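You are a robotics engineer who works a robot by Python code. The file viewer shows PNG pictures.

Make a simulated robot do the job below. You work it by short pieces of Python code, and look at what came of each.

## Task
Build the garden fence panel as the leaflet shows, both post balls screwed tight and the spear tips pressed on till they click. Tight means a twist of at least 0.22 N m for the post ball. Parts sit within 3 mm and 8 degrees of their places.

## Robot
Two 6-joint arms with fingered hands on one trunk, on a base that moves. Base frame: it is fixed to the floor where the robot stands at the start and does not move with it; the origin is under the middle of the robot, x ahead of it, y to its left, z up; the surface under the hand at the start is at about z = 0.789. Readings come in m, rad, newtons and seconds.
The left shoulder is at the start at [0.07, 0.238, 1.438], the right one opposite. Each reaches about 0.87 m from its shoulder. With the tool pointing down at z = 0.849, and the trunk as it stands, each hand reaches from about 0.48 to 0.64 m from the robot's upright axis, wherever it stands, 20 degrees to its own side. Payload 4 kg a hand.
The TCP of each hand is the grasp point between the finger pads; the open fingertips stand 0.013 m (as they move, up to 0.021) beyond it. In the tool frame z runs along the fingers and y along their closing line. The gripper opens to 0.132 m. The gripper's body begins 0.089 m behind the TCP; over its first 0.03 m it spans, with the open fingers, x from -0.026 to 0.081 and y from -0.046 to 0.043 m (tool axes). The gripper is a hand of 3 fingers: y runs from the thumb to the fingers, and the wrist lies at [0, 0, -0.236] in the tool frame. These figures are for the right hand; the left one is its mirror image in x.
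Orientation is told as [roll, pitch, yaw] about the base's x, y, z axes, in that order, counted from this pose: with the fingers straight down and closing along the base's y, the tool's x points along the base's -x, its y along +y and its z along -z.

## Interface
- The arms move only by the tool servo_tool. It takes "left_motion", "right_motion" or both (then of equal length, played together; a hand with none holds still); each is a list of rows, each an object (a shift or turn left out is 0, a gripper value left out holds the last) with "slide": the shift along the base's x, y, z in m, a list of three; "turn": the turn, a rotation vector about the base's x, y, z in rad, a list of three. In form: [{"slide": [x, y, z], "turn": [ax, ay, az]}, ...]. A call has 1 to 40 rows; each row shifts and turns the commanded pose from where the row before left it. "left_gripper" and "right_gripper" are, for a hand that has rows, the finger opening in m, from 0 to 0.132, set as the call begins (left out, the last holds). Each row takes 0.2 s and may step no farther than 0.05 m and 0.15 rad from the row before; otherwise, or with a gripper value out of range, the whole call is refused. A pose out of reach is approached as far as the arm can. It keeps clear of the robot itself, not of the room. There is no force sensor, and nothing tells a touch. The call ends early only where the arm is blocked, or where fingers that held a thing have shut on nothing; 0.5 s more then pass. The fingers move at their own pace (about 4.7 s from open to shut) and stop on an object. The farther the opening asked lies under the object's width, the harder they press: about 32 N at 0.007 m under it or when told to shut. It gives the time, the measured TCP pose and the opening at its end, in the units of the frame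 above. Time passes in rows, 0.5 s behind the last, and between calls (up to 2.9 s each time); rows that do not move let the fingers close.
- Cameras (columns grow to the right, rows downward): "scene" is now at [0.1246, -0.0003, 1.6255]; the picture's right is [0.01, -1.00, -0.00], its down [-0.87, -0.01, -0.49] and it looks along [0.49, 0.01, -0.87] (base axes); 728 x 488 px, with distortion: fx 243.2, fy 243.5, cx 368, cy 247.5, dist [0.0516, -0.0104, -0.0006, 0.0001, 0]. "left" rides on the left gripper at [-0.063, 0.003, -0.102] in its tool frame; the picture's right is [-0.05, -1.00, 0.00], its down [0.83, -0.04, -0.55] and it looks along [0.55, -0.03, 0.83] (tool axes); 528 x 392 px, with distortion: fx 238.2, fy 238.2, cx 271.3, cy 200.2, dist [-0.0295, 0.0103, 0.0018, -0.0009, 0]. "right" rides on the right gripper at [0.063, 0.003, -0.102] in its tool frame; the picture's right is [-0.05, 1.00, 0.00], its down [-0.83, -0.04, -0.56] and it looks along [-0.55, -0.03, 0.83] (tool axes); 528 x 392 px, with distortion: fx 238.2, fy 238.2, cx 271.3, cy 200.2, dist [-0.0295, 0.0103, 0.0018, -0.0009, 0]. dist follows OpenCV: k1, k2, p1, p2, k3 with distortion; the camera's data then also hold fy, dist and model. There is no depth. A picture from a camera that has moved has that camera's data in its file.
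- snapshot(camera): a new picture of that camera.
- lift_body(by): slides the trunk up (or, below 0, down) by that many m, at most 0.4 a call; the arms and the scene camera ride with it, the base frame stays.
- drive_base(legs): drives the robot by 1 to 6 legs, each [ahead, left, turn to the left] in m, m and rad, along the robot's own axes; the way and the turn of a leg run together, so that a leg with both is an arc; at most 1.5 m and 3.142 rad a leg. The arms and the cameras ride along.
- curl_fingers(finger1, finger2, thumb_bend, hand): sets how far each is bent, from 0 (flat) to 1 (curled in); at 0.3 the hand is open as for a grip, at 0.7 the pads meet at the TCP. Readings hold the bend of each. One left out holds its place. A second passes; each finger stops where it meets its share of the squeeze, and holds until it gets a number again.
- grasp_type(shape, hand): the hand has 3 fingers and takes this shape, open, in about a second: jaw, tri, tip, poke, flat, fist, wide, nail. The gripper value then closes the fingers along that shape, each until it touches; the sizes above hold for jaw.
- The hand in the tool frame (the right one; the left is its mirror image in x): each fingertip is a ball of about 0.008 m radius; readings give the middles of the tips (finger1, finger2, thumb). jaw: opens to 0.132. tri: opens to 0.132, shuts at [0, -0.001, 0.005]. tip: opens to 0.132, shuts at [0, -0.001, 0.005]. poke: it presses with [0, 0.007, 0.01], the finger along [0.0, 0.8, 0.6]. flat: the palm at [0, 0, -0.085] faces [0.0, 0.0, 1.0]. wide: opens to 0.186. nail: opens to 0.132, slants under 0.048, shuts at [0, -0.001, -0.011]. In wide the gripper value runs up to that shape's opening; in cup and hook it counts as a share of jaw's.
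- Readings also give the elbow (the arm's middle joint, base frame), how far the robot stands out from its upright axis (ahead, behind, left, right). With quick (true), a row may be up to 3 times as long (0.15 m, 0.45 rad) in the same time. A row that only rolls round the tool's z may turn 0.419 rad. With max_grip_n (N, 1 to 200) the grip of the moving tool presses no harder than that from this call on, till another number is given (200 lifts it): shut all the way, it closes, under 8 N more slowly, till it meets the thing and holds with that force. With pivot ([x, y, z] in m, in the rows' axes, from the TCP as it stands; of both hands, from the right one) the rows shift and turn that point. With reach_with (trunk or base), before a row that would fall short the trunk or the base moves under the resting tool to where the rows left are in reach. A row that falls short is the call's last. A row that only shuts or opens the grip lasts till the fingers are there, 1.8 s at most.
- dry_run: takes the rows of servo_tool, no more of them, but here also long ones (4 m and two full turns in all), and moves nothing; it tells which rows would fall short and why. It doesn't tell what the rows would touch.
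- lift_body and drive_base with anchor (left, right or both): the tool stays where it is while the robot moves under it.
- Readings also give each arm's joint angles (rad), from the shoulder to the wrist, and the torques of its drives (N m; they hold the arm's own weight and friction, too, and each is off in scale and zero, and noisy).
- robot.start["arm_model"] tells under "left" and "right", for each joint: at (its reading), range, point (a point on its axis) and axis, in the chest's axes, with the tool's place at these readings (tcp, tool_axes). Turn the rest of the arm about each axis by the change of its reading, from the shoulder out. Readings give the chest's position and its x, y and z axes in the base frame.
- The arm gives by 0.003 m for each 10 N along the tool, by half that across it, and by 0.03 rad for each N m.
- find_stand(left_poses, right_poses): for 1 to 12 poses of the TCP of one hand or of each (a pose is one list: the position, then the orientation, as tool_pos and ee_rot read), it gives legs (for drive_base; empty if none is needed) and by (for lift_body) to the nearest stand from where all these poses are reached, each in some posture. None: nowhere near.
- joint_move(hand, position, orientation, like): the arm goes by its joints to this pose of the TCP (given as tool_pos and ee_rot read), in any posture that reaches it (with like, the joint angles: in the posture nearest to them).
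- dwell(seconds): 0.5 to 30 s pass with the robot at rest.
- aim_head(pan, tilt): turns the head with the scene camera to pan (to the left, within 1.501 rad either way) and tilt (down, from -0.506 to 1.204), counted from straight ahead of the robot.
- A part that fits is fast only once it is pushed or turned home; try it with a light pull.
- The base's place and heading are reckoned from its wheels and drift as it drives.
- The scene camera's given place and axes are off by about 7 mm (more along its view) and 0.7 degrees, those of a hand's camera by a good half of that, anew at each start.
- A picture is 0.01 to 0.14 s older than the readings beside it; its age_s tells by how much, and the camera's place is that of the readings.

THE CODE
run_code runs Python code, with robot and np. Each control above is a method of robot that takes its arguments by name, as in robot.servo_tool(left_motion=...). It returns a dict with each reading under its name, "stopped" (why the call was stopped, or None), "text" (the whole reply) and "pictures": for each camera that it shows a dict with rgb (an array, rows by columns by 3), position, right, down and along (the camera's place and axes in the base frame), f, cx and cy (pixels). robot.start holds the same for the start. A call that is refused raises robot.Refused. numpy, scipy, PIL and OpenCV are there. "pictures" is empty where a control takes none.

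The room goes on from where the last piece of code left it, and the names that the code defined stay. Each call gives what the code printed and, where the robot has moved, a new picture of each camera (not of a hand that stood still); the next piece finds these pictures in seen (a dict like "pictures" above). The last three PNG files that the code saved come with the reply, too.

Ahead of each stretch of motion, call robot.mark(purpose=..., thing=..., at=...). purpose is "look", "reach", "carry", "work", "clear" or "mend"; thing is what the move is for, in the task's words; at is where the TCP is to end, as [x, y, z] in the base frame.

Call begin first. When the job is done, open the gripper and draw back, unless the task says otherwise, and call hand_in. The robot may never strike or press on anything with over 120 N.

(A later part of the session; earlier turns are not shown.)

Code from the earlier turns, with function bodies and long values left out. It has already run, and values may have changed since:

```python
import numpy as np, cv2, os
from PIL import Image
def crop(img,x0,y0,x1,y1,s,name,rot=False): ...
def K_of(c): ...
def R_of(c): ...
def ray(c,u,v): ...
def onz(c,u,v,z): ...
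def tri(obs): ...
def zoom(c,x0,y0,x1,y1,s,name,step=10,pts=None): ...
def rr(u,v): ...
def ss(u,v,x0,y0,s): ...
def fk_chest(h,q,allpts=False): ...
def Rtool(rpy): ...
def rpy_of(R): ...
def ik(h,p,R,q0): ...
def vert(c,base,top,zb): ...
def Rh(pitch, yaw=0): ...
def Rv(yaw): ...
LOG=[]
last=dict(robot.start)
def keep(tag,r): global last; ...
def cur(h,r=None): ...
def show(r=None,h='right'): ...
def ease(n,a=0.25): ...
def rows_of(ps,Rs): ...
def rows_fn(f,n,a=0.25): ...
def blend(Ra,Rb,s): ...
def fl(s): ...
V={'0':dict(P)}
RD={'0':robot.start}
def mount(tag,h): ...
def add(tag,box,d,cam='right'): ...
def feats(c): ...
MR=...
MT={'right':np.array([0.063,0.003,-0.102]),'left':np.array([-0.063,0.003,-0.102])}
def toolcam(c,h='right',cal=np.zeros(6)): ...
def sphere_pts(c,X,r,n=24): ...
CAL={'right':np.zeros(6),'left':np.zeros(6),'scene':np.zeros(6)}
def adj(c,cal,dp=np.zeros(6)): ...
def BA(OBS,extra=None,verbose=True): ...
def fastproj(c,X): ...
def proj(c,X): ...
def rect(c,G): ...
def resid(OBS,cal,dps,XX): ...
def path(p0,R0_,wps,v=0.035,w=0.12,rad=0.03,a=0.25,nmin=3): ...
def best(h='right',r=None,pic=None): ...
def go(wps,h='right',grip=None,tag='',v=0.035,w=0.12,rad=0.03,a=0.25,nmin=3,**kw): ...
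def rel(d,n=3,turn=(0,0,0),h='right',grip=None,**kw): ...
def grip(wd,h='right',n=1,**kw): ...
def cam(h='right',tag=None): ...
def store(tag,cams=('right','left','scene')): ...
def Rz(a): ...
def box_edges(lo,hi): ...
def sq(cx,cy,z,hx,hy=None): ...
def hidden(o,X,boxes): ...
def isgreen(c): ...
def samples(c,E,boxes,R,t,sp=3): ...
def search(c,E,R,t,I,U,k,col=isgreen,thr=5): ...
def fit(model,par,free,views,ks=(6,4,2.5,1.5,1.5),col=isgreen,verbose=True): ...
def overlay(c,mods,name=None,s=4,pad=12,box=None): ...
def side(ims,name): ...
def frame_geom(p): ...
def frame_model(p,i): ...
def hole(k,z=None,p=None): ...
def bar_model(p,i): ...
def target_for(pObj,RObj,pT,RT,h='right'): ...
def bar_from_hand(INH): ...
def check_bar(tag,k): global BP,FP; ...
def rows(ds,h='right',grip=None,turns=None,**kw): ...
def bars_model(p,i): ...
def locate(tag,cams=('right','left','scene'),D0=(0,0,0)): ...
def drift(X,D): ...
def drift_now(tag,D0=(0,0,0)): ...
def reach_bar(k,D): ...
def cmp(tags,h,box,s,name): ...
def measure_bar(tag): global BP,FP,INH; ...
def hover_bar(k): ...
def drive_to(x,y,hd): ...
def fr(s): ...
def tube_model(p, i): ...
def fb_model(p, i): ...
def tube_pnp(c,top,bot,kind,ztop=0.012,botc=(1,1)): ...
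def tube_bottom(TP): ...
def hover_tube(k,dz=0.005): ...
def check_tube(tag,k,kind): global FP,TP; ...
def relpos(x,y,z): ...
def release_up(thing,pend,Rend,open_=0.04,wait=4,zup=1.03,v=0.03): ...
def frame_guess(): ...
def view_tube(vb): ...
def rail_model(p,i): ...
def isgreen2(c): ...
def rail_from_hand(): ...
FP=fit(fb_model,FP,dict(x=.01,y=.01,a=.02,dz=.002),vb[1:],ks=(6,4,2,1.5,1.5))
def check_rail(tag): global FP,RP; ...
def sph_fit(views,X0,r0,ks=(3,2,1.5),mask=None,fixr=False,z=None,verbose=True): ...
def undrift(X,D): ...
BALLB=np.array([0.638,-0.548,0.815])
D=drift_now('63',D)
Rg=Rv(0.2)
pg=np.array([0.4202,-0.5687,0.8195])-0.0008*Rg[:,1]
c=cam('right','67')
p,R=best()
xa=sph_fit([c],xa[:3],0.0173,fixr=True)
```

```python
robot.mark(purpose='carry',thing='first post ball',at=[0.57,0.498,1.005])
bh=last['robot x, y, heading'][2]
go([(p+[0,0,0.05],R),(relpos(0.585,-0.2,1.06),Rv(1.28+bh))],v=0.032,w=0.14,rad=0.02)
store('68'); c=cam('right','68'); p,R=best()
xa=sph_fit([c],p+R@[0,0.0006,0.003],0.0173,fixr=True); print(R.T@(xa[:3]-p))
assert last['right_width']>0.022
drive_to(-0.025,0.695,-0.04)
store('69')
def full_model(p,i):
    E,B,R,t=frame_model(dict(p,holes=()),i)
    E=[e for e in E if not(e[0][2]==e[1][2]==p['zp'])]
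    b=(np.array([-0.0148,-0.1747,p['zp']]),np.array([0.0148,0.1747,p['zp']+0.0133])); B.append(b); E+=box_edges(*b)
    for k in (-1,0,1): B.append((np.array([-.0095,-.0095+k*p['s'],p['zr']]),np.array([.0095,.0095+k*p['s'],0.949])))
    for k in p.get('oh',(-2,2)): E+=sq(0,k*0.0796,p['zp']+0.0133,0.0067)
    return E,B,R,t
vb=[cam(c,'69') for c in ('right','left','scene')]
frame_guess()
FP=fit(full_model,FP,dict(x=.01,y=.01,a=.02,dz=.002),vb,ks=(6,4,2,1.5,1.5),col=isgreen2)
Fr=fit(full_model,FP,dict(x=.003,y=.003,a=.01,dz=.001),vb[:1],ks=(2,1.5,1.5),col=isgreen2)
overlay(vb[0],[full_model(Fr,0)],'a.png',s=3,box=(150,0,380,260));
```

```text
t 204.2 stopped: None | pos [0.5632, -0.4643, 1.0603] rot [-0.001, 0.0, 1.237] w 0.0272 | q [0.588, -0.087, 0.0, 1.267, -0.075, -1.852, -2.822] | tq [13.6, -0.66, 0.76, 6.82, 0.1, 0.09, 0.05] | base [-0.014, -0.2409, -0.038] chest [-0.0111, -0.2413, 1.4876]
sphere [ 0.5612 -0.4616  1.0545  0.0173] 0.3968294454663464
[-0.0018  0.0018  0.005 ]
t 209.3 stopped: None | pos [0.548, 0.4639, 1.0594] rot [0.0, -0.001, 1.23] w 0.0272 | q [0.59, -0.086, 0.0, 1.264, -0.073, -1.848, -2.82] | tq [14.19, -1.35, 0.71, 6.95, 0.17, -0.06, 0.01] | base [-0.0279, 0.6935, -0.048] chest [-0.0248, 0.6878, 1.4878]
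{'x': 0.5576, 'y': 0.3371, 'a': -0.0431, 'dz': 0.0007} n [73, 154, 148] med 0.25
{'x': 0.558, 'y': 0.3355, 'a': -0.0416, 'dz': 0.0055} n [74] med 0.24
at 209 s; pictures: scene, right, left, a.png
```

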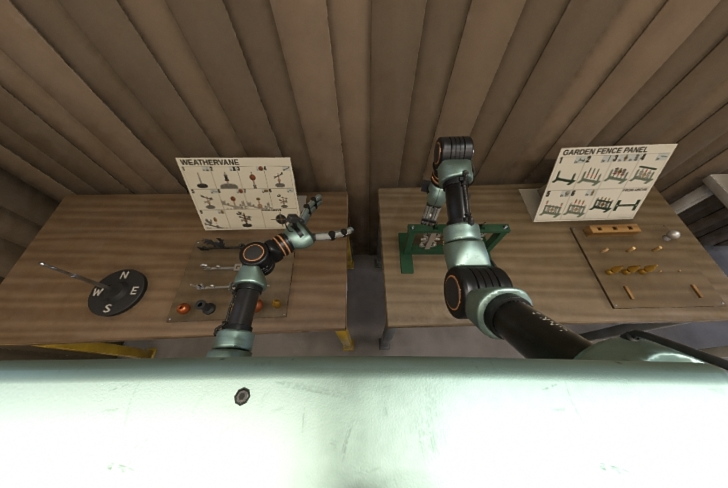

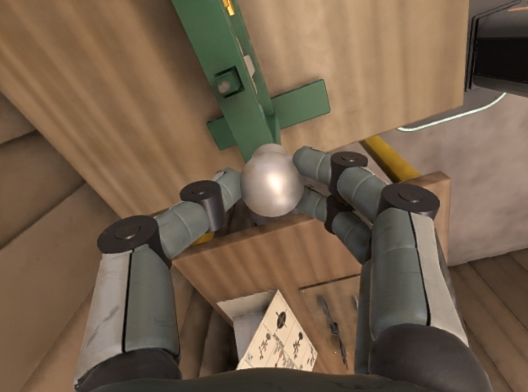

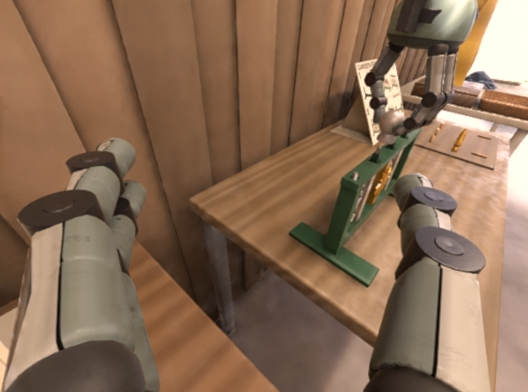

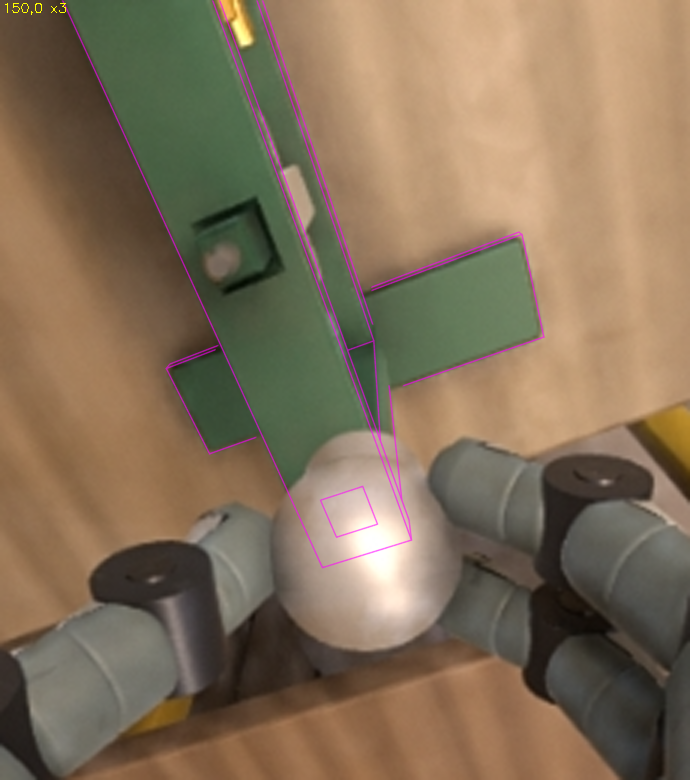

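```python
def ball_in_tool(tag):
    tc=toolcam(V[tag]['right'],'right',CAL['right']); return sph_fit([tc],np.array([-0.0005,0.001,0.0033]),0.0173,fixr=True,z=0.0035)[:3]
for t in ('67','68','69'): bt=ball_in_tool(t)
def post(k,z): return Rz(FP['a'])@np.array([0,k*0.0795,0])+[FP['x'],FP['y'],z]
tgt=post(2,0.981+0.0292)+[0.0002,-0.0006,0]; print(tgt)
p,R=best(); Rt=Rv(rpy_of(R)[2]); pt=tgt-Rt@bt
go([(pt+[0,0,0.025],Rt),(pt,Rt)],v=0.012)
store('70')
def circ(C,r,n=20): return np.array([C+[r*np.cos(t),r*np.sin(t),0] for t in np.linspace(0,2*np.pi,n,endpoint=False)])
def check_ball(tag,k):
    global FP
    vb=[cam(c,tag) for c in ('right','left','scene')]; bt=ball_in_tool(tag)
    FP=fit(full_model,dict(FP,oh=()),dict(x=.003,y=.003,a=.01,dz=.002),vb[1:],ks=(2,1.5,1.5),col=isgreen2)
    Fr=fit(full_model,FP,dict(x=.003,y=.003,a=.01,dz=.001),vb[:1],ks=(2,1.5,1.5),col=isgreen2)
    p,R=best(); c=V[tag]['right']; R2=R_of(c)@MR['right'].T; Xr=c['position']+R2@(bt-MT['right'])
    X=sph_fit(vb[1:],p+R@bt,0.0173,fixr=True,ks=(2,1.5,1.2))[:3]
    print('ball kin',p+R@bt,'ext',X); print('post-ball: kin',post(k,0)[:2]-(p+R@bt)[:2],'ext',post(k,0)[:2]-X[:2],'right',hole(k,0,Fr)[:2]-Xr[:2])
    X=p+R@bt; ims=[overlay(vb[0],[full_model(Fr,0)],s=2,box=(170,0,370,260))]
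    for c,s,r in ((vb[1],8,28),(vb[2],14,16)):
        u,v=proj(c,X)[0].astype(int); zoom(c,u-r,v-r+5,u+r,v+r+10,s,'t.png',pts=np.vstack([sphere_pts(c,X,0.0173),proj(c,circ(X-[0,0,0.0292],0.011,12)),proj(c,[post(k,0.968),post(k,0.977)])])); ims.append(np.array(Image.open('t.png')))
    os.remove('t.png'); side(ims,'a.png')
check_ball('70',2)
```

```text
sphere [-0.0008  0.0009  0.0031  0.0173] 0.194618006077495
sphere [-0.0012  0.0009  0.0035  0.0173] 0.3059821376072145
sphere [-0.0012  0.0009  0.0035  0.0173] 0.24637868904239268
[0.5646 0.4954 1.0102]
t 211.2 stopped: None | pos [0.5653, 0.4958, 1.0145] rot [-0.001, -0.001, 1.23] w 0.0272 | q [0.641, -0.136, 0.0, 1.026, -0.11, -1.667, -2.777] | tq [14.49, -2.34, 0.74, 6.99, 0.06, 0.01, 0.01] | base [-0.0279, 0.6937, -0.048] chest [-0.0255, 0.6923, 1.4867]
sphere [-0.0012  0.0009  0.0036  0.0173] 0.2309323449289283
{'x': 0.5563, 'y': 0.3381, 'a': -0.041, 'dz': 0.001} n [138, 135] med 0.25
{'x': 0.5574, 'y': 0.3371, 'a': -0.0403, 'dz': 0.0041} n [73] med 0.22
sphere [0.5621 0.4973 1.0107 0.0173] 0.244895497935456
ball kin [0.5643 0.4974 1.0105] ext [0.5621 0.4973 1.0107]
post-ball: kin [-0.0016 -0.0004] ext [ 0.0006 -0.0003] right [ 0.     -0.0014]
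at 211 s; pictures: scene, right, a.png
```

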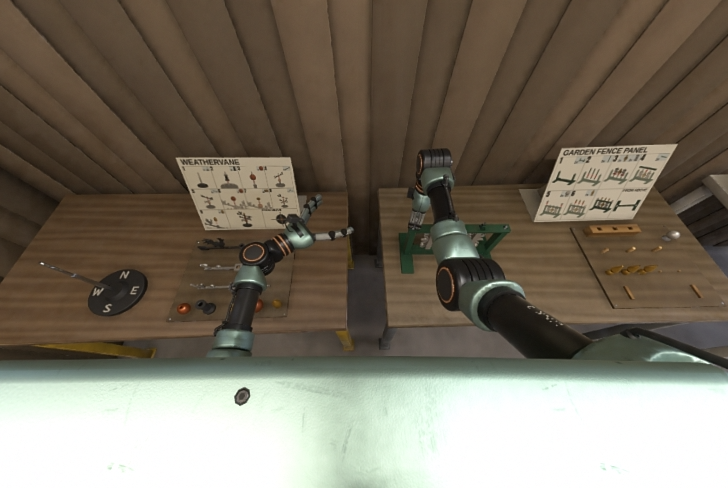

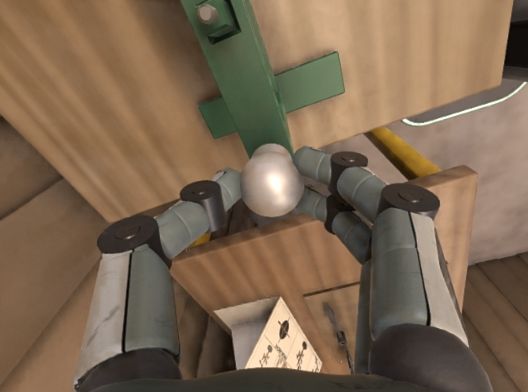

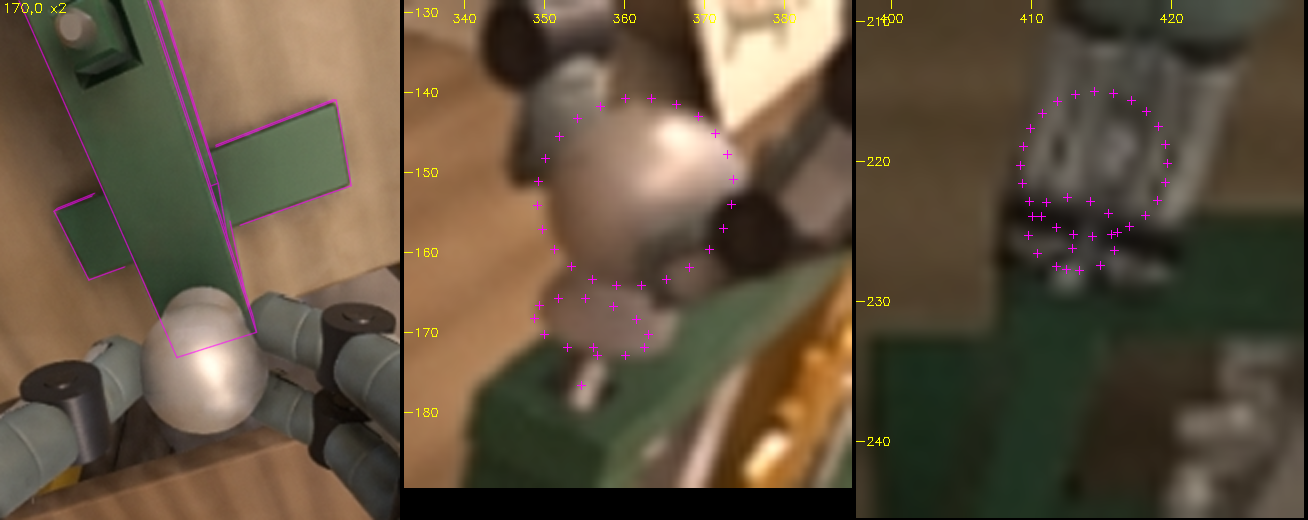

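```python
rows([[0.0007,-0.001,-0.001]]+[[0,0,-0.002]]*4)
store('71'); ball_in_tool('71'); cmp(('70','71'),'left',(330,130,390,195),7,'a.png')
```

```text
t 212.4 stopped: None | pos [0.5665, 0.4951, 1.0058] rot [-0.001, -0.001, 1.232] w 0.0272 | q [0.644, -0.133, 0.0, 0.993, -0.105, -1.637, -2.775] | tq [13.97, -0.35, 0.6, 6.21, -0.28, -0.01, 0.01] | base [-0.0279, 0.6936, -0.048] chest [-0.0253, 0.6924, 1.4867]
sphere [-0.0014  0.0009  0.0035  0.0173] 0.2492908464860714
at 212 s; pictures: scene, right, a.png
```

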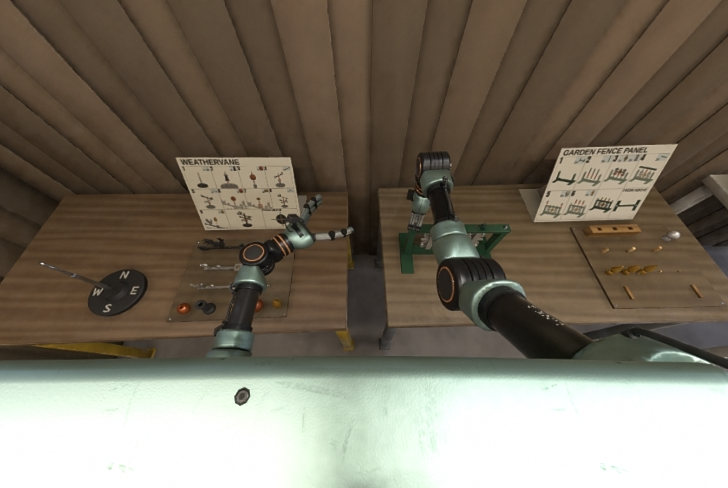

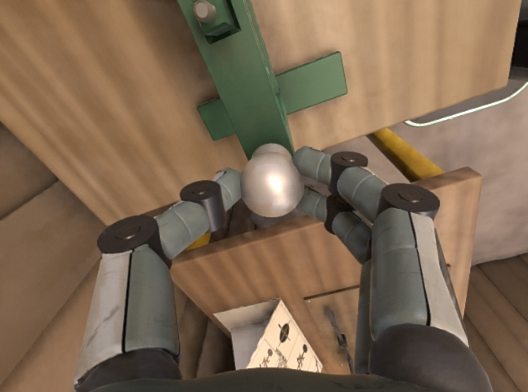

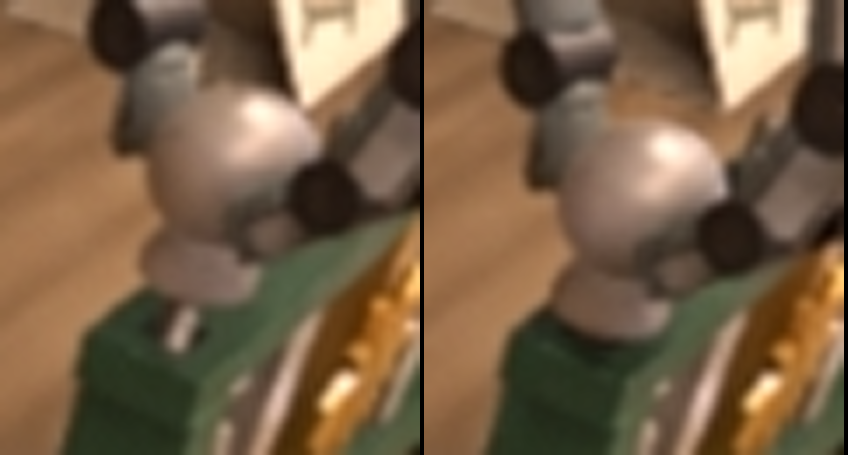

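```python
robot.mark(purpose='work',thing='first post ball',at=[0.566,0.4955,1.0])
rows([[0,0.0004,-0.001],[0,0,-0.0012]])
store('72'); ball_in_tool('72'); cmp(('71','72'),'left',(330,130,390,195),7,'a.png'); print([l for l in last['text'].split('\n') if 'allow' in l])
```

```text
t 212.9 stopped: None | pos [0.5664, 0.4951, 1.0056] rot [-0.003, -0.002, 1.231] w 0.0272 | q [0.642, -0.133, 0.0, 0.993, -0.106, -1.634, -2.775] | tq [12.3, -0.4, 0.6, 4.52, -0.19, -0.13, 0.0] | base [-0.0279, 0.6937, -0.048] chest [-0.0256, 0.6926, 1.4876]
sphere [-0.0014  0.0009  0.0035  0.0173] 0.2173401416356888
["right joints allow a turn about the tool's z of: [5.76, -0.175]"]
at 213 s; pictures: scene, a.png
```

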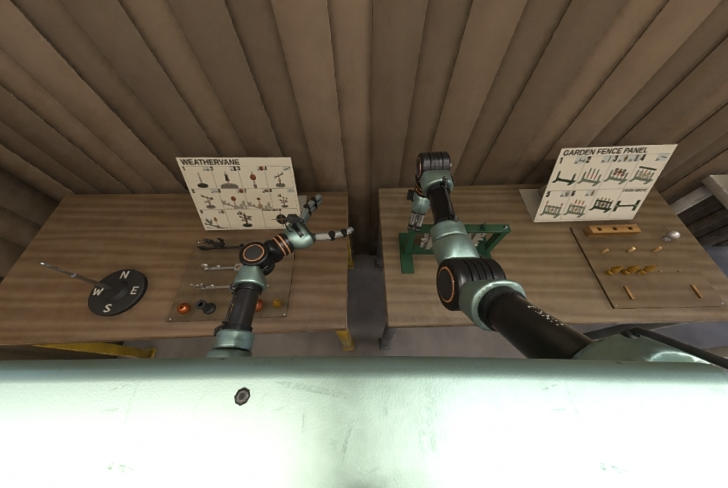

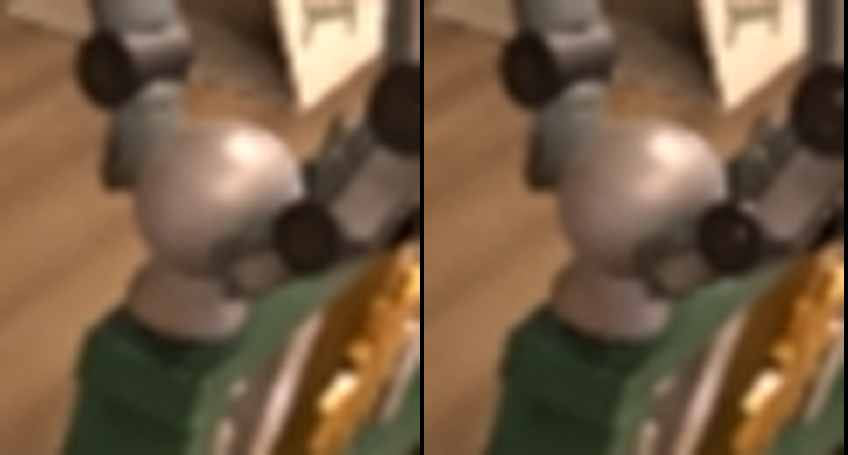

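```python
def screw(ang,dz,off=(-0.0005,0.0006,0),step=0.14):
    n=max(1,int(np.ceil(abs(ang)/step))); p,R=cur('right')
    rows([[0,0,dz/n]]*n,turns=[[0,0,-ang/n]]*n,pivot=(R@np.array(off)).tolist()); return last['right_joint torques'][6]
for i in range(2):
    tq=screw(1.4,-0.0004); store('73_%d'%i)
    if abs(tq)>0.15: break
cmp(['72']+['73_%d'%j for j in range(i+1)],'left',(330,130,390,195),6,'a.png')
```

```text
t 215.3 stopped: None | pos [0.564, 0.4962, 1.005] rot [-0.006, 0.003, -0.168] w 0.0271 | q [0.644, -0.136, 0.0, 0.988, -0.113, -1.639, -1.375] | tq [13.16, -2.09, 0.65, 5.14, -0.03, -0.03, 0.05] | base [-0.0279, 0.6937, -0.048] chest [-0.0245, 0.6909, 1.4869]
t 217.6 stopped: None | pos [0.5644, 0.4978, 1.0061] rot [-0.002, 0.0, -1.57] w 0.0271 | q [0.641, -0.136, 0.0, 0.995, -0.108, -1.639, 0.03] | tq [13.41, -0.63, 0.75, 5.29, -0.1, 0.14, 0.05] | base [-0.0279, 0.6937, -0.048] chest [-0.0244, 0.6914, 1.4869]
at 218 s; pictures: scene, right, a.png
```

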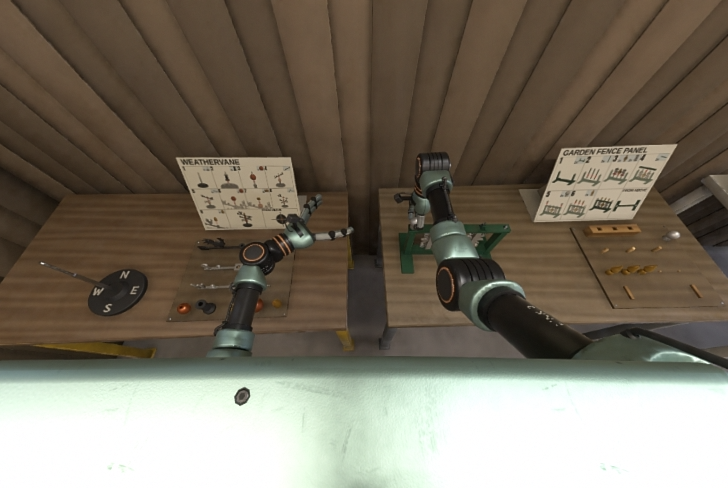

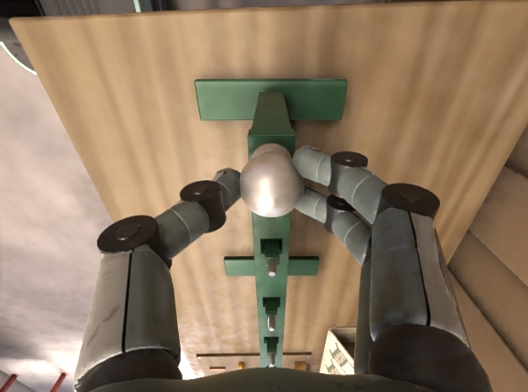

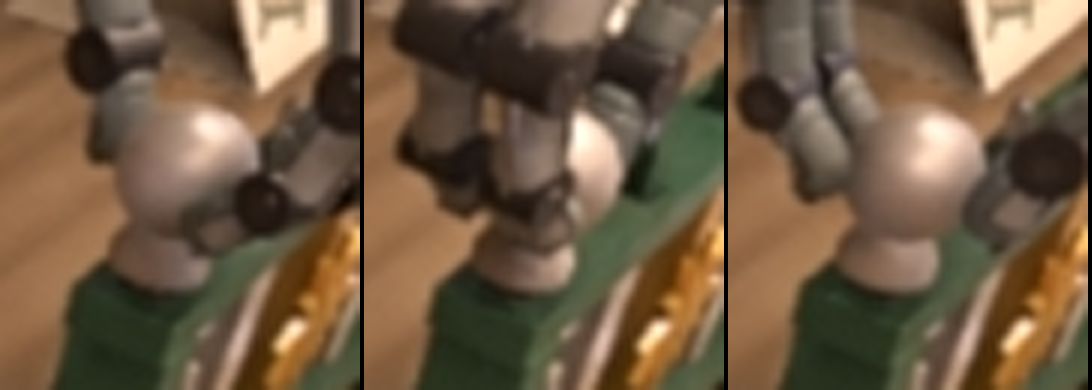

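```python
for i in range(2):
    tq=screw(1.4,-0.0005); store('74_%d'%i)
    if abs(tq)>0.15: break
cmp(['72','73_1']+['74_%d'%j for j in range(i+1)],'left',(330,130,390,195),5,'a.png')
```

```text
t 219.9 stopped: None | pos [0.5652, 0.4978, 1.0049] rot [-0.007, -0.003, -2.968] w 0.0274 | q [0.649, -0.134, 0.0, 0.977, -0.099, -1.632, 1.428] | tq [12.06, 0.54, 0.76, 4.66, -0.58, 0.04, 0.05] | base [-0.0279, 0.6937, -0.048] chest [-0.0264, 0.6929, 1.4877]
t 222.2 stopped: None | pos [0.5662, 0.4963, 1.0036] rot [-0.005, 0.0, 1.914] w 0.0275 | q [0.646, -0.133, 0.0, 0.983, -0.103, -1.627, 2.827] | tq [11.12, 0.28, 0.69, 4.83, -0.49, -0.3, 0.02] | base [-0.0279, 0.6937, -0.048] chest [-0.026, 0.6928, 1.4877]
at 222 s; pictures: scene, right, a.png
```

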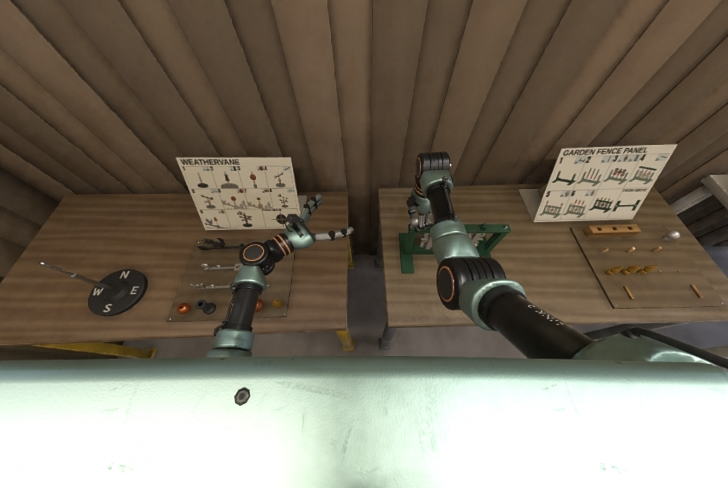

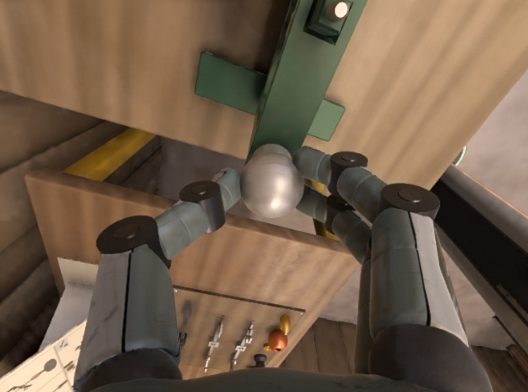

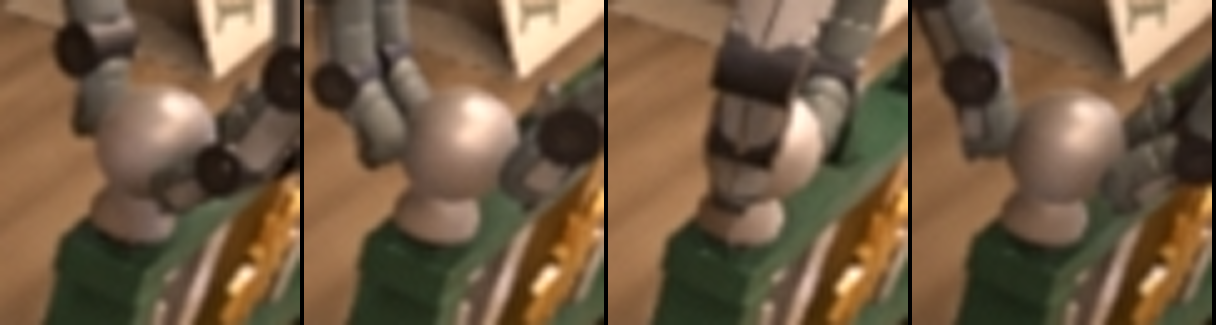

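```python
def ball_h(tag,k):
    """height of the ball's middle over the rail's top, from the left camera, the ball taken on the post's axis"""
    c=cam('left',tag); F=fit(full_model,FP,dict(x=.002,y=.001,a=.005,dz=.003),[c],ks=(1.5,1.5),col=isgreen2,verbose=False)
    X0=hole(k,1.0,F); X=sph_fit([c],X0,0.0173,fixr=True,ks=(2.5,1.5,1.2),verbose=False)[:3]
    o=c['position']; d=X-o; s=((X0-o)[:2]@d[:2])/(d[:2]@d[:2]); Y=o+s*d
    return round(Y[2]-(F['zp']+0.0133+F['dz']),4),(Y-X0)[:2].round(4)
for t in ('70','71','72','73_1','74_1'): print(t,ball_h(t,2),RD[t]['right_tool_pos'][2])
def rewind(ang=5.6,up=(0,0,0.0015),force=15):
    p,R=cur('right'); n=int(np.ceil(ang/0.40))
    rw=[{'slide':list(up)}]+[{'slide':[0,0,0]}]*3+[{'turn':[0,0,ang/n]}]*n
    show(keep('rewind',robot.servo_tool(right_motion=rw,right_gripper=0.046)))
rewind(5.65,(0,0.0005,0.0015)); store('75'); print(ball_h('75',2)); ball_in_tool('75')
cmp(('72','74_1','75'),'left',(330,130,390,195),6,'a.png')
```

```text
70 (np.float64(0.0323), array([0.0018, 0.0005])) 1.0145
71 (np.float64(0.0326), array([0.0001, 0.    ])) 1.0058
72 (np.float64(0.0334), array([-0.0009, -0.0002])) 1.0056
73_1 (np.float64(0.0325), array([-0.0009, -0.0002])) 1.0061
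74_1 (np.float64(0.0316), array([-0.0003, -0.0001])) 1.0036
t 226.5 stopped: None | pos [0.5654, 0.4971, 1.0054] rot [-0.004, 0.002, 1.287] w 0.0466 | q [0.644, -0.138, 0.0, 0.986, -0.112, -1.628, -2.827] | tq [14.41, -1.26, 0.69, 6.25, 0.13, 0.07, 0.0] | base [-0.0279, 0.6936, -0.048] chest [-0.0263, 0.6914, 1.4879]
(np.float64(0.0321), array([-0.0007, -0.0002]))
sphere [0.0003 0.0001 0.0019 0.0173] 0.03363042553981617
at 226 s; pictures: scene, right, a.png
```

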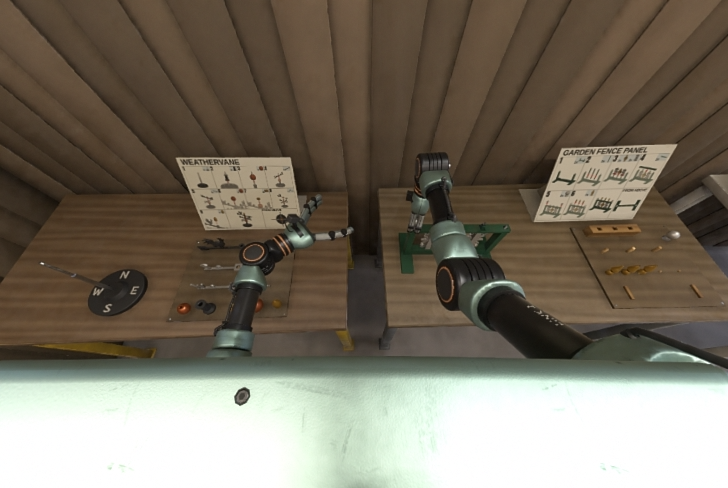

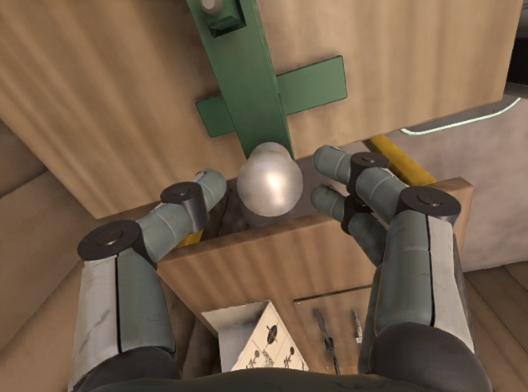

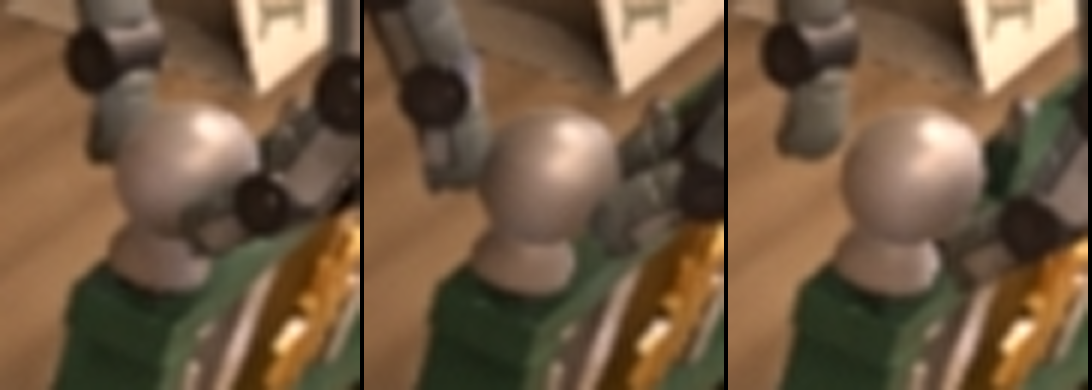

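```python
def turn_on(force=12,chunks=(1.4,1.4,1.4,1.45)):
    grip(0.0,max_grip_n=force)
    for i,a_ in enumerate(chunks):
        tq=screw(a_,-0.00035-(0.0004 if i==0 else 0),off=(0,0.0003,0))
        if abs(tq)>0.15: break
    return tq
tq=turn_on(); store('76'); print(ball_h('76',2))
cmp(('72','75','76'),'left',(330,130,390,195),6,'a.png')
```

```text
t 228.6 stopped: None | pos [0.5659, 0.4968, 1.005] rot [-0.005, 0.001, 1.284] w 0.0264 | q [0.642, -0.138, 0.0, 0.988, -0.113, -1.628, -2.826] | tq [14.15, -2.59, 0.63, 6.84, 0.04, -0.48, -0.01] | base [-0.0279, 0.6937, -0.048] chest [-0.0252, 0.6916, 1.4882]
[[0.012, 0.0202, 0.0058], [-0.0123, 0.0196, 0.0045], [-0.0003, -0.0224, 0.0041]]
t 231.0 stopped: None | pos [0.5648, 0.4961, 1.0026] rot [-0.003, -0.003, -0.124] w 0.0265 | q [0.642, -0.138, 0.0, 0.984, -0.115, -1.627, -1.419] | tq [14.1, -4.03, 0.72, 5.76, 0.76, -0.06, 0.03] | base [-0.0279, 0.6936, -0.048] chest [-0.0254, 0.6913, 1.4884]
t 233.3 stopped: None | pos [0.5653, 0.4961, 1.0029] rot [-0.004, 0.003, -1.518] w 0.0265 | q [0.642, -0.134, 0.0, 0.983, -0.105, -1.63, -0.024] | tq [14.43, -3.05, 0.73, 6.92, 0.25, 0.3, 0.05] | base [-0.0279, 0.6937, -0.048] chest [-0.0254, 0.6918, 1.4884]
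t 236.0 stopped: None | pos [0.5646, 0.498, 1.0026] rot [-0.008, 0.002, -2.919] w 0.0265 | q [0.642, -0.134, 0.0, 0.984, -0.101, -1.628, 1.375] | tq [14.75, -0.72, 0.65, 6.85, -0.26, 0.3, -0.03] | base [-0.0279, 0.6937, -0.048] chest [-0.0267, 0.6931, 1.4875]
t 238.6 stopped: None | pos [0.5668, 0.4981, 1.0011] rot [0.002, 0.0, 1.913] w 0.0265 | q [0.648, -0.134, 0.0, 0.974, -0.108, -1.625, 2.827] | tq [15.9, 0.1, 0.65, 6.71, -0.77, -0.03, 0.02] | base [-0.0279, 0.6937, -0.048] chest [-0.0263, 0.6935, 1.4875]
(np.float64(0.0306), array([-0.0006, -0.0002]))
at 239 s; pictures: scene, right, a.png
```

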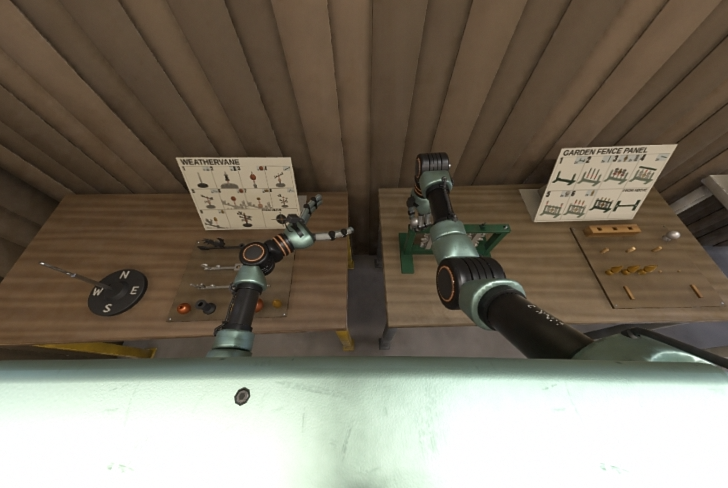

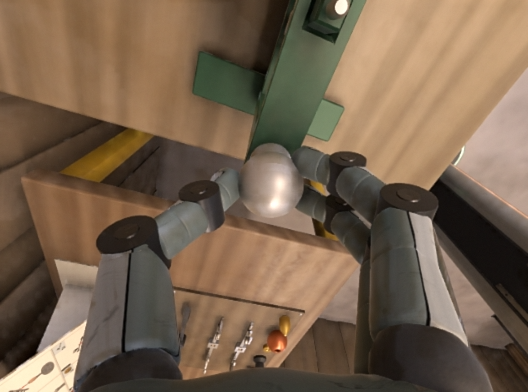

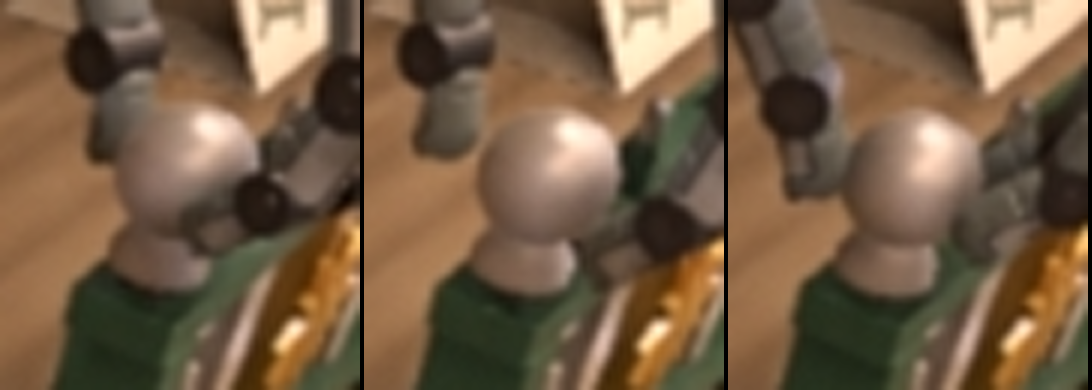

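```python
rewind(5.65,(0.0003,0.0002,0.0003))
def turn_on(force=12,chunks=(1.4,1.4,1.4,1.45),off=(-0.0003,0.0007,0)):
    grip(0.0,max_grip_n=force)
    for i,a_ in enumerate(chunks):
        tq=screw(a_,-0.00025*a_-(0.0004 if i==0 else 0),off=off)
        if abs(tq)>0.15: break
    return tq
tq=turn_on(chunks=(1.4,1.12,1.12,0.98,0.98)); store('77'); print(ball_h('77',2))
cmp(('75','76','77'),'left',(330,130,390,195),6,'a.png')
```

```text
t 243.7 stopped: None | pos [0.5665, 0.4977, 1.001] rot [0.0, -0.001, 1.284] w 0.0453 | q [0.644, -0.136, 0.0, 0.981, -0.11, -1.623, -2.826] | tq [14.16, -1.53, 0.75, 6.29, 0.16, -0.03, 0.0] | base [-0.0279, 0.6936, -0.048] chest [-0.0266, 0.6927, 1.4875]
t 246.1 stopped: None | pos [0.567, 0.4975, 1.0016] rot [-0.004, 0.001, 1.28] w 0.0268 | q [0.641, -0.136, 0.0, 0.984, -0.112, -1.625, -2.824] | tq [14.44, -2.8, 0.57, 7.01, 0.09, -0.32, 0.03] | base [-0.0279, 0.6936, -0.048] chest [-0.0246, 0.6911, 1.4881]
[[0.0117, 0.0215, 0.0043], [-0.0121, 0.0201, 0.0055], [-0.0001, -0.0225, 0.0034]]
t 248.5 stopped: None | pos [0.5656, 0.4952, 1.0009] rot [-0.006, 0.001, -0.117] w 0.0263 | q [0.641, -0.138, 0.0, 0.983, -0.115, -1.627, -1.424] | tq [14.58, -2.98, 0.67, 6.34, 0.62, -0.49, 0.06] | base [-0.0279, 0.6936, -0.048] chest [-0.0249, 0.6911, 1.4873]
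t 250.4 stopped: None | pos [0.5637, 0.4972, 1.0002] rot [-0.006, 0.006, -1.244] w 0.0256 | q [0.641, -0.136, 0.0, 0.984, -0.106, -1.632, -0.298] | tq [14.25, -3.88, 0.55, 6.98, 0.76, -0.34, 0.03] | base [-0.0279, 0.6936, -0.048] chest [-0.0247, 0.691, 1.4873]
t 252.3 stopped: None | pos [0.5636, 0.4973, 0.9997] rot [-0.004, 0.002, -2.359] w 0.0256 | q [0.641, -0.136, 0.0, 0.983, -0.105, -1.628, 0.817] | tq [15.14, -3.1, 0.58, 7.21, 0.15, -0.24, 0.04] | base [-0.0279, 0.6937, -0.048] chest [-0.025, 0.6916, 1.4873]
t 254.5 stopped: None | pos [0.5648, 0.4984, 0.9999] rot [-0.002, -0.003, 2.946] w 0.0257 | q [0.642, -0.136, 0.0, 0.983, -0.105, -1.628, 1.796] | tq [16.68, -2.85, 0.74, 8.4, 0.17, -0.47, -0.02] | base [-0.0279, 0.6937, -0.048] chest [-0.024, 0.692, 1.4881]
t 256.3 stopped: None | pos [0.5668, 0.4969, 1.0005] rot [0.001, -0.001, 1.966] w 0.0261 | q [0.642, -0.136, 0.0, 0.983, -0.108, -1.627, 2.777] | tq [17.68, -2.27, 0.65, 7.96, 0.27, -0.43, 0.04] | base [-0.0279, 0.6936, -0.048] chest [-0.0235, 0.6918, 1.4882]
(np.float64(0.0296), array([-0.0009, -0.0002]))
at 256 s; pictures: scene, a.png
```

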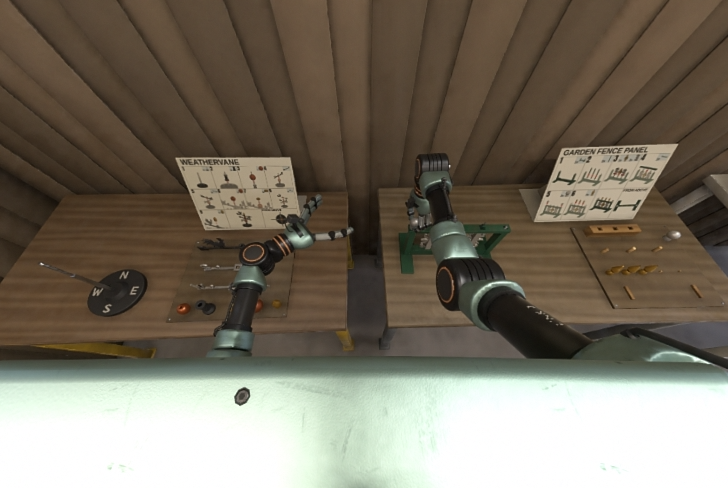

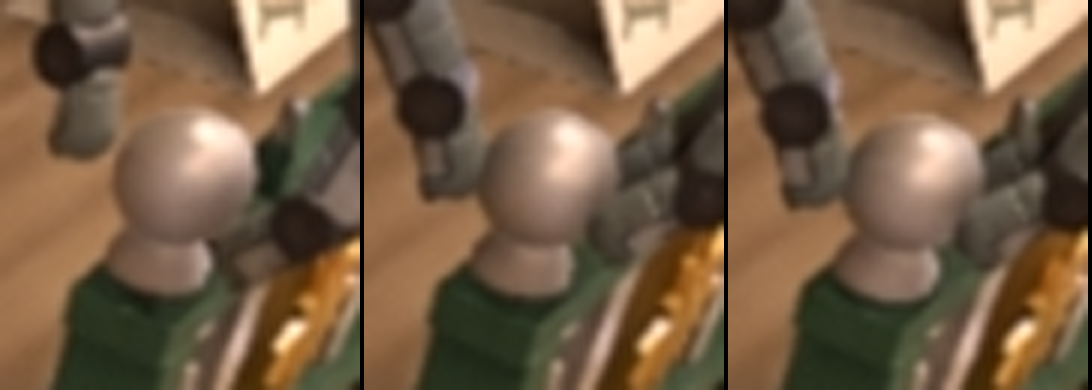

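```python
rewind(5.6,(-0.0003,0.0,-0.001))
tq=turn_on(chunks=(0.7,0.7,0.7,0.7,0.7,0.7,0.7,0.7)); store('78'); print(ball_h('78',2))
cmp(('76','77','78'),'left',(330,130,390,195),6,'a.png')
```

```text
t 260.8 stopped: None | pos [0.5649, 0.4987, 0.9996] rot [0.0, -0.002, 1.282] w 0.0461 | q [0.644, -0.138, 0.0, 0.974, -0.11, -1.62, -2.82] | tq [14.77, -1.42, 0.66, 6.24, 0.08, 0.08, 0.04] | base [-0.0279, 0.6937, -0.048] chest [-0.0259, 0.6914, 1.4871]
t 262.9 stopped: None | pos [0.5651, 0.4987, 0.9992] rot [0.0, -0.002, 1.282] w 0.0284 | q [0.644, -0.138, 0.0, 0.974, -0.11, -1.618, -2.819] | tq [14.69, -1.57, 0.71, 7.16, -0.02, 0.02, -0.01] | base [-0.0279, 0.6937, -0.048] chest [-0.0255, 0.6914, 1.4871]
[[0.0125, 0.0204, 0.0054], [-0.0128, 0.0182, 0.0058], [-0.0004, -0.0242, 0.0045]]
t 264.4 stopped: None | pos [0.5651, 0.4996, 0.9987] rot [0.001, 0.0, 0.579] w 0.0269 | q [0.646, -0.136, 0.0, 0.97, -0.11, -1.616, -2.119] | tq [13.9, -2.02, 0.67, 5.54, -0.09, -0.41, 0.02] | base [-0.0279, 0.6937, -0.048] chest [-0.0244, 0.691, 1.4875]
t 266.0 stopped: None | pos [0.5659, 0.4987, 0.9995] rot [-0.002, 0.002, -0.121] w 0.0268 | q [0.644, -0.138, 0.0, 0.974, -0.113, -1.62, -1.421] | tq [13.11, -3.52, 0.57, 5.8, 0.39, -0.94, 0.08] | base [-0.0279, 0.6936, -0.048] chest [-0.0247, 0.6905, 1.4877]
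t 267.3 stopped: None | pos [0.5668, 0.4954, 0.9986] rot [-0.004, -0.003, -0.819] w 0.0268 | q [0.642, -0.138, 0.0, 0.976, -0.117, -1.62, -0.721] | tq [13.66, -4.29, 0.73, 5.62, 0.64, -0.84, 0.03] | base [-0.0279, 0.6936, -0.048] chest [-0.024, 0.6903, 1.4874]
t 268.6 stopped: None | pos [0.5648, 0.4963, 0.9987] rot [-0.002, -0.005, -1.515] w 0.0265 | q [0.641, -0.138, 0.0, 0.977, -0.117, -1.621, -0.024] | tq [13.77, -5.28, 0.72, 6.43, 1.34, -0.37, 0.05] | base [-0.0279, 0.6936, -0.048] chest [-0.0253, 0.6923, 1.4871]
t 270.0 stopped: None | pos [0.5641, 0.4957, 0.9986] rot [-0.002, 0.0, -2.219] w 0.0264 | q [0.639, -0.136, 0.0, 0.979, -0.11, -1.62, 0.679] | tq [15.08, -5.2, 0.66, 6.3, 0.98, 0.13, 0.08] | base [-0.0279, 0.6936, -0.048] chest [-0.0259, 0.6901, 1.4888]
t 271.3 stopped: None | pos [0.5637, 0.497, 0.9999] rot [0.001, 0.0, -2.918] w 0.0258 | q [0.642, -0.138, 0.0, 0.972, -0.112, -1.618, 1.379] | tq [15.98, -4.64, 0.7, 7.02, 0.78, 0.68, 0.03] | base [-0.0279, 0.6937, -0.048] chest [-0.0265, 0.6907, 1.4871]
t 272.6 stopped: None | pos [0.5634, 0.497, 0.9977] rot [0.001, -0.008, 2.667] w 0.0258 | q [0.646, -0.136, 0.0, 0.967, -0.106, -1.62, 2.077] | tq [15.63, -3.68, 0.72, 7.62, 0.37, 0.57, 0.02] | base [-0.0279, 0.6937, -0.048] chest [-0.0261, 0.6909, 1.4871]
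t 274.0 stopped: None | pos [0.5652, 0.4993, 0.9982] rot [0.002, -0.001, 1.969] w 0.0263 | q [0.642, -0.138, 0.0, 0.972, -0.11, -1.62, 2.777] | tq [16.95, -0.86, 0.74, 8.55, -0.2, 0.32, -0.02] | base [-0.0279, 0.6937, -0.048] chest [-0.0242, 0.692, 1.4874]
(np.float64(0.0285), array([-0.0007, -0.0002]))
at 274 s; pictures: scene, a.png
```

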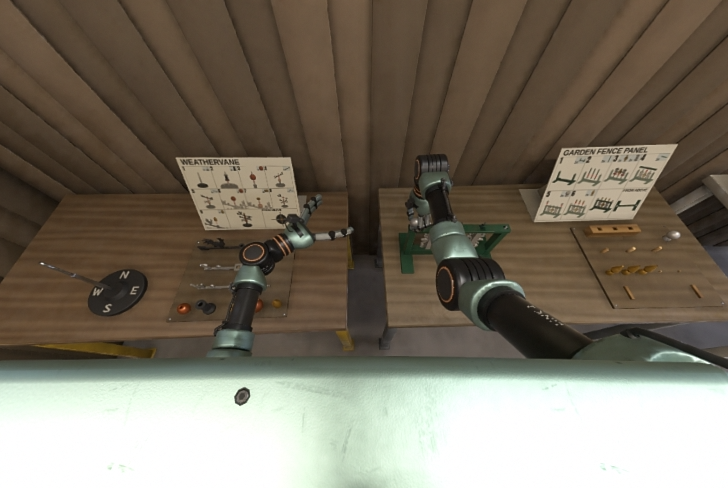

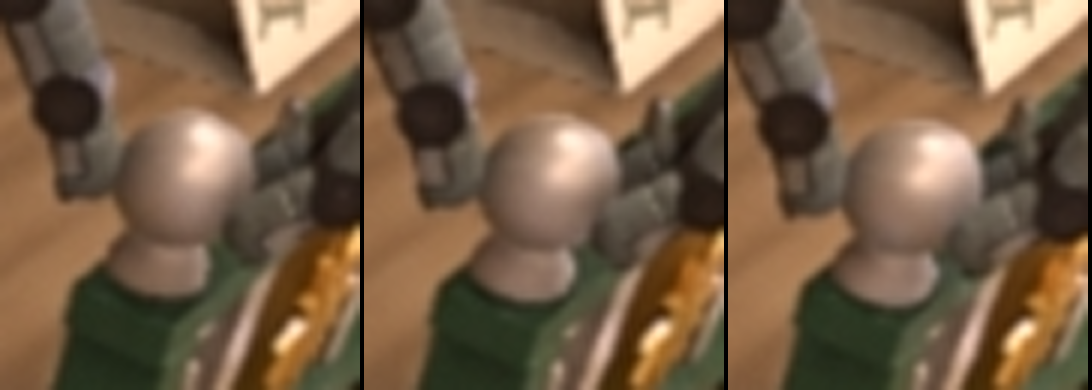

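```python
rewind(5.6,(0.0,-0.0007,-0.0012))
store('79'); tc=toolcam(V['79']['right'],'right',CAL['right']); p,R=best(); bt=sph_fit([tc],np.array([0,0,0.003]),0.0173,fixr=True); print(p)
tq=turn_on(chunks=(1.12,1.12,1.12,1.12,1.12),off=(0,0.0004,0)); store('80'); print(ball_h('80',2))
cmp(('78','79','80'),'left',(330,130,390,195),6,'a.png')
```

```text
t 278.1 stopped: None | pos [0.566, 0.4967, 0.9977] rot [-0.001, 0.005, 1.282] w 0.0447 | q [0.648, -0.138, 0.0, 0.962, -0.115, -1.613, -2.822] | tq [14.65, -1.42, 0.61, 6.13, 0.13, 0.1, 0.03] | base [-0.0279, 0.6936, -0.048] chest [-0.0258, 0.6923, 1.4873]
sphere [ 0.0002 -0.0002 -0.0001  0.0173] 0.0679390939250066
[0.5658 0.4965 0.9971]
t 279.8 stopped: None | pos [0.5661, 0.4979, 0.9972] rot [0.0, 0.005, 1.287] w 0.0255 | q [0.649, -0.138, 0.0, 0.955, -0.115, -1.609, -2.826] | tq [15.34, -2.01, 0.67, 7.1, 0.14, 0.25, 0.0] | base [-0.0279, 0.6936, -0.048] chest [-0.0256, 0.6921, 1.4873]
[[0.0118, 0.0199, 0.0051], [-0.0118, 0.0191, 0.0038], [-0.0008, -0.0222, 0.0038]]
t 281.8 stopped: None | pos [0.5662, 0.4962, 0.9968] rot [-0.002, 0.004, 0.165] w 0.0247 | q [0.649, -0.136, 0.0, 0.956, -0.113, -1.609, -1.702] | tq [16.54, -3.47, 0.56, 7.11, 0.73, 0.35, 0.04] | base [-0.0279, 0.6936, -0.048] chest [-0.0259, 0.6908, 1.4886]
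t 283.8 stopped: None | pos [0.5663, 0.497, 0.9981] rot [-0.007, 0.002, -0.958] w 0.0246 | q [0.651, -0.136, 0.0, 0.955, -0.112, -1.613, -0.581] | tq [16.67, -3.49, 0.63, 7.18, 0.78, 0.41, 0.02] | base [-0.0279, 0.6937, -0.048] chest [-0.0259, 0.6908, 1.4886]
t 285.8 stopped: None | pos [0.5658, 0.4975, 0.9979] rot [0.0, -0.002, -2.081] w 0.0245 | q [0.644, -0.136, 0.0, 0.963, -0.11, -1.611, 0.541] | tq [16.75, -3.98, 0.8, 7.38, 0.66, 0.51, 0.08] | base [-0.0279, 0.6936, -0.048] chest [-0.026, 0.6908, 1.4886]
t 287.7 stopped: None | pos [0.5647, 0.4974, 0.9967] rot [-0.004, 0.001, 3.085] w 0.0244 | q [0.644, -0.136, 0.0, 0.963, -0.106, -1.609, 1.658] | tq [18.09, -2.29, 0.74, 8.2, 0.22, 0.8, 0.02] | base [-0.0279, 0.6937, -0.048] chest [-0.0261, 0.6909, 1.4886]
t 289.7 stopped: None | pos [0.5663, 0.4976, 0.9968] rot [-0.001, 0.0, 1.964] w 0.0245 | q [0.644, -0.136, 0.0, 0.963, -0.108, -1.607, 2.78] | tq [17.58, -2.82, 0.62, 8.82, 0.01, 0.43, 0.07] | base [-0.0279, 0.6937, -0.048] chest [-0.0252, 0.6908, 1.4874]
(np.float64(0.0268), array([-0.0006, -0.0002]))
at 290 s; pictures: scene, a.png
```

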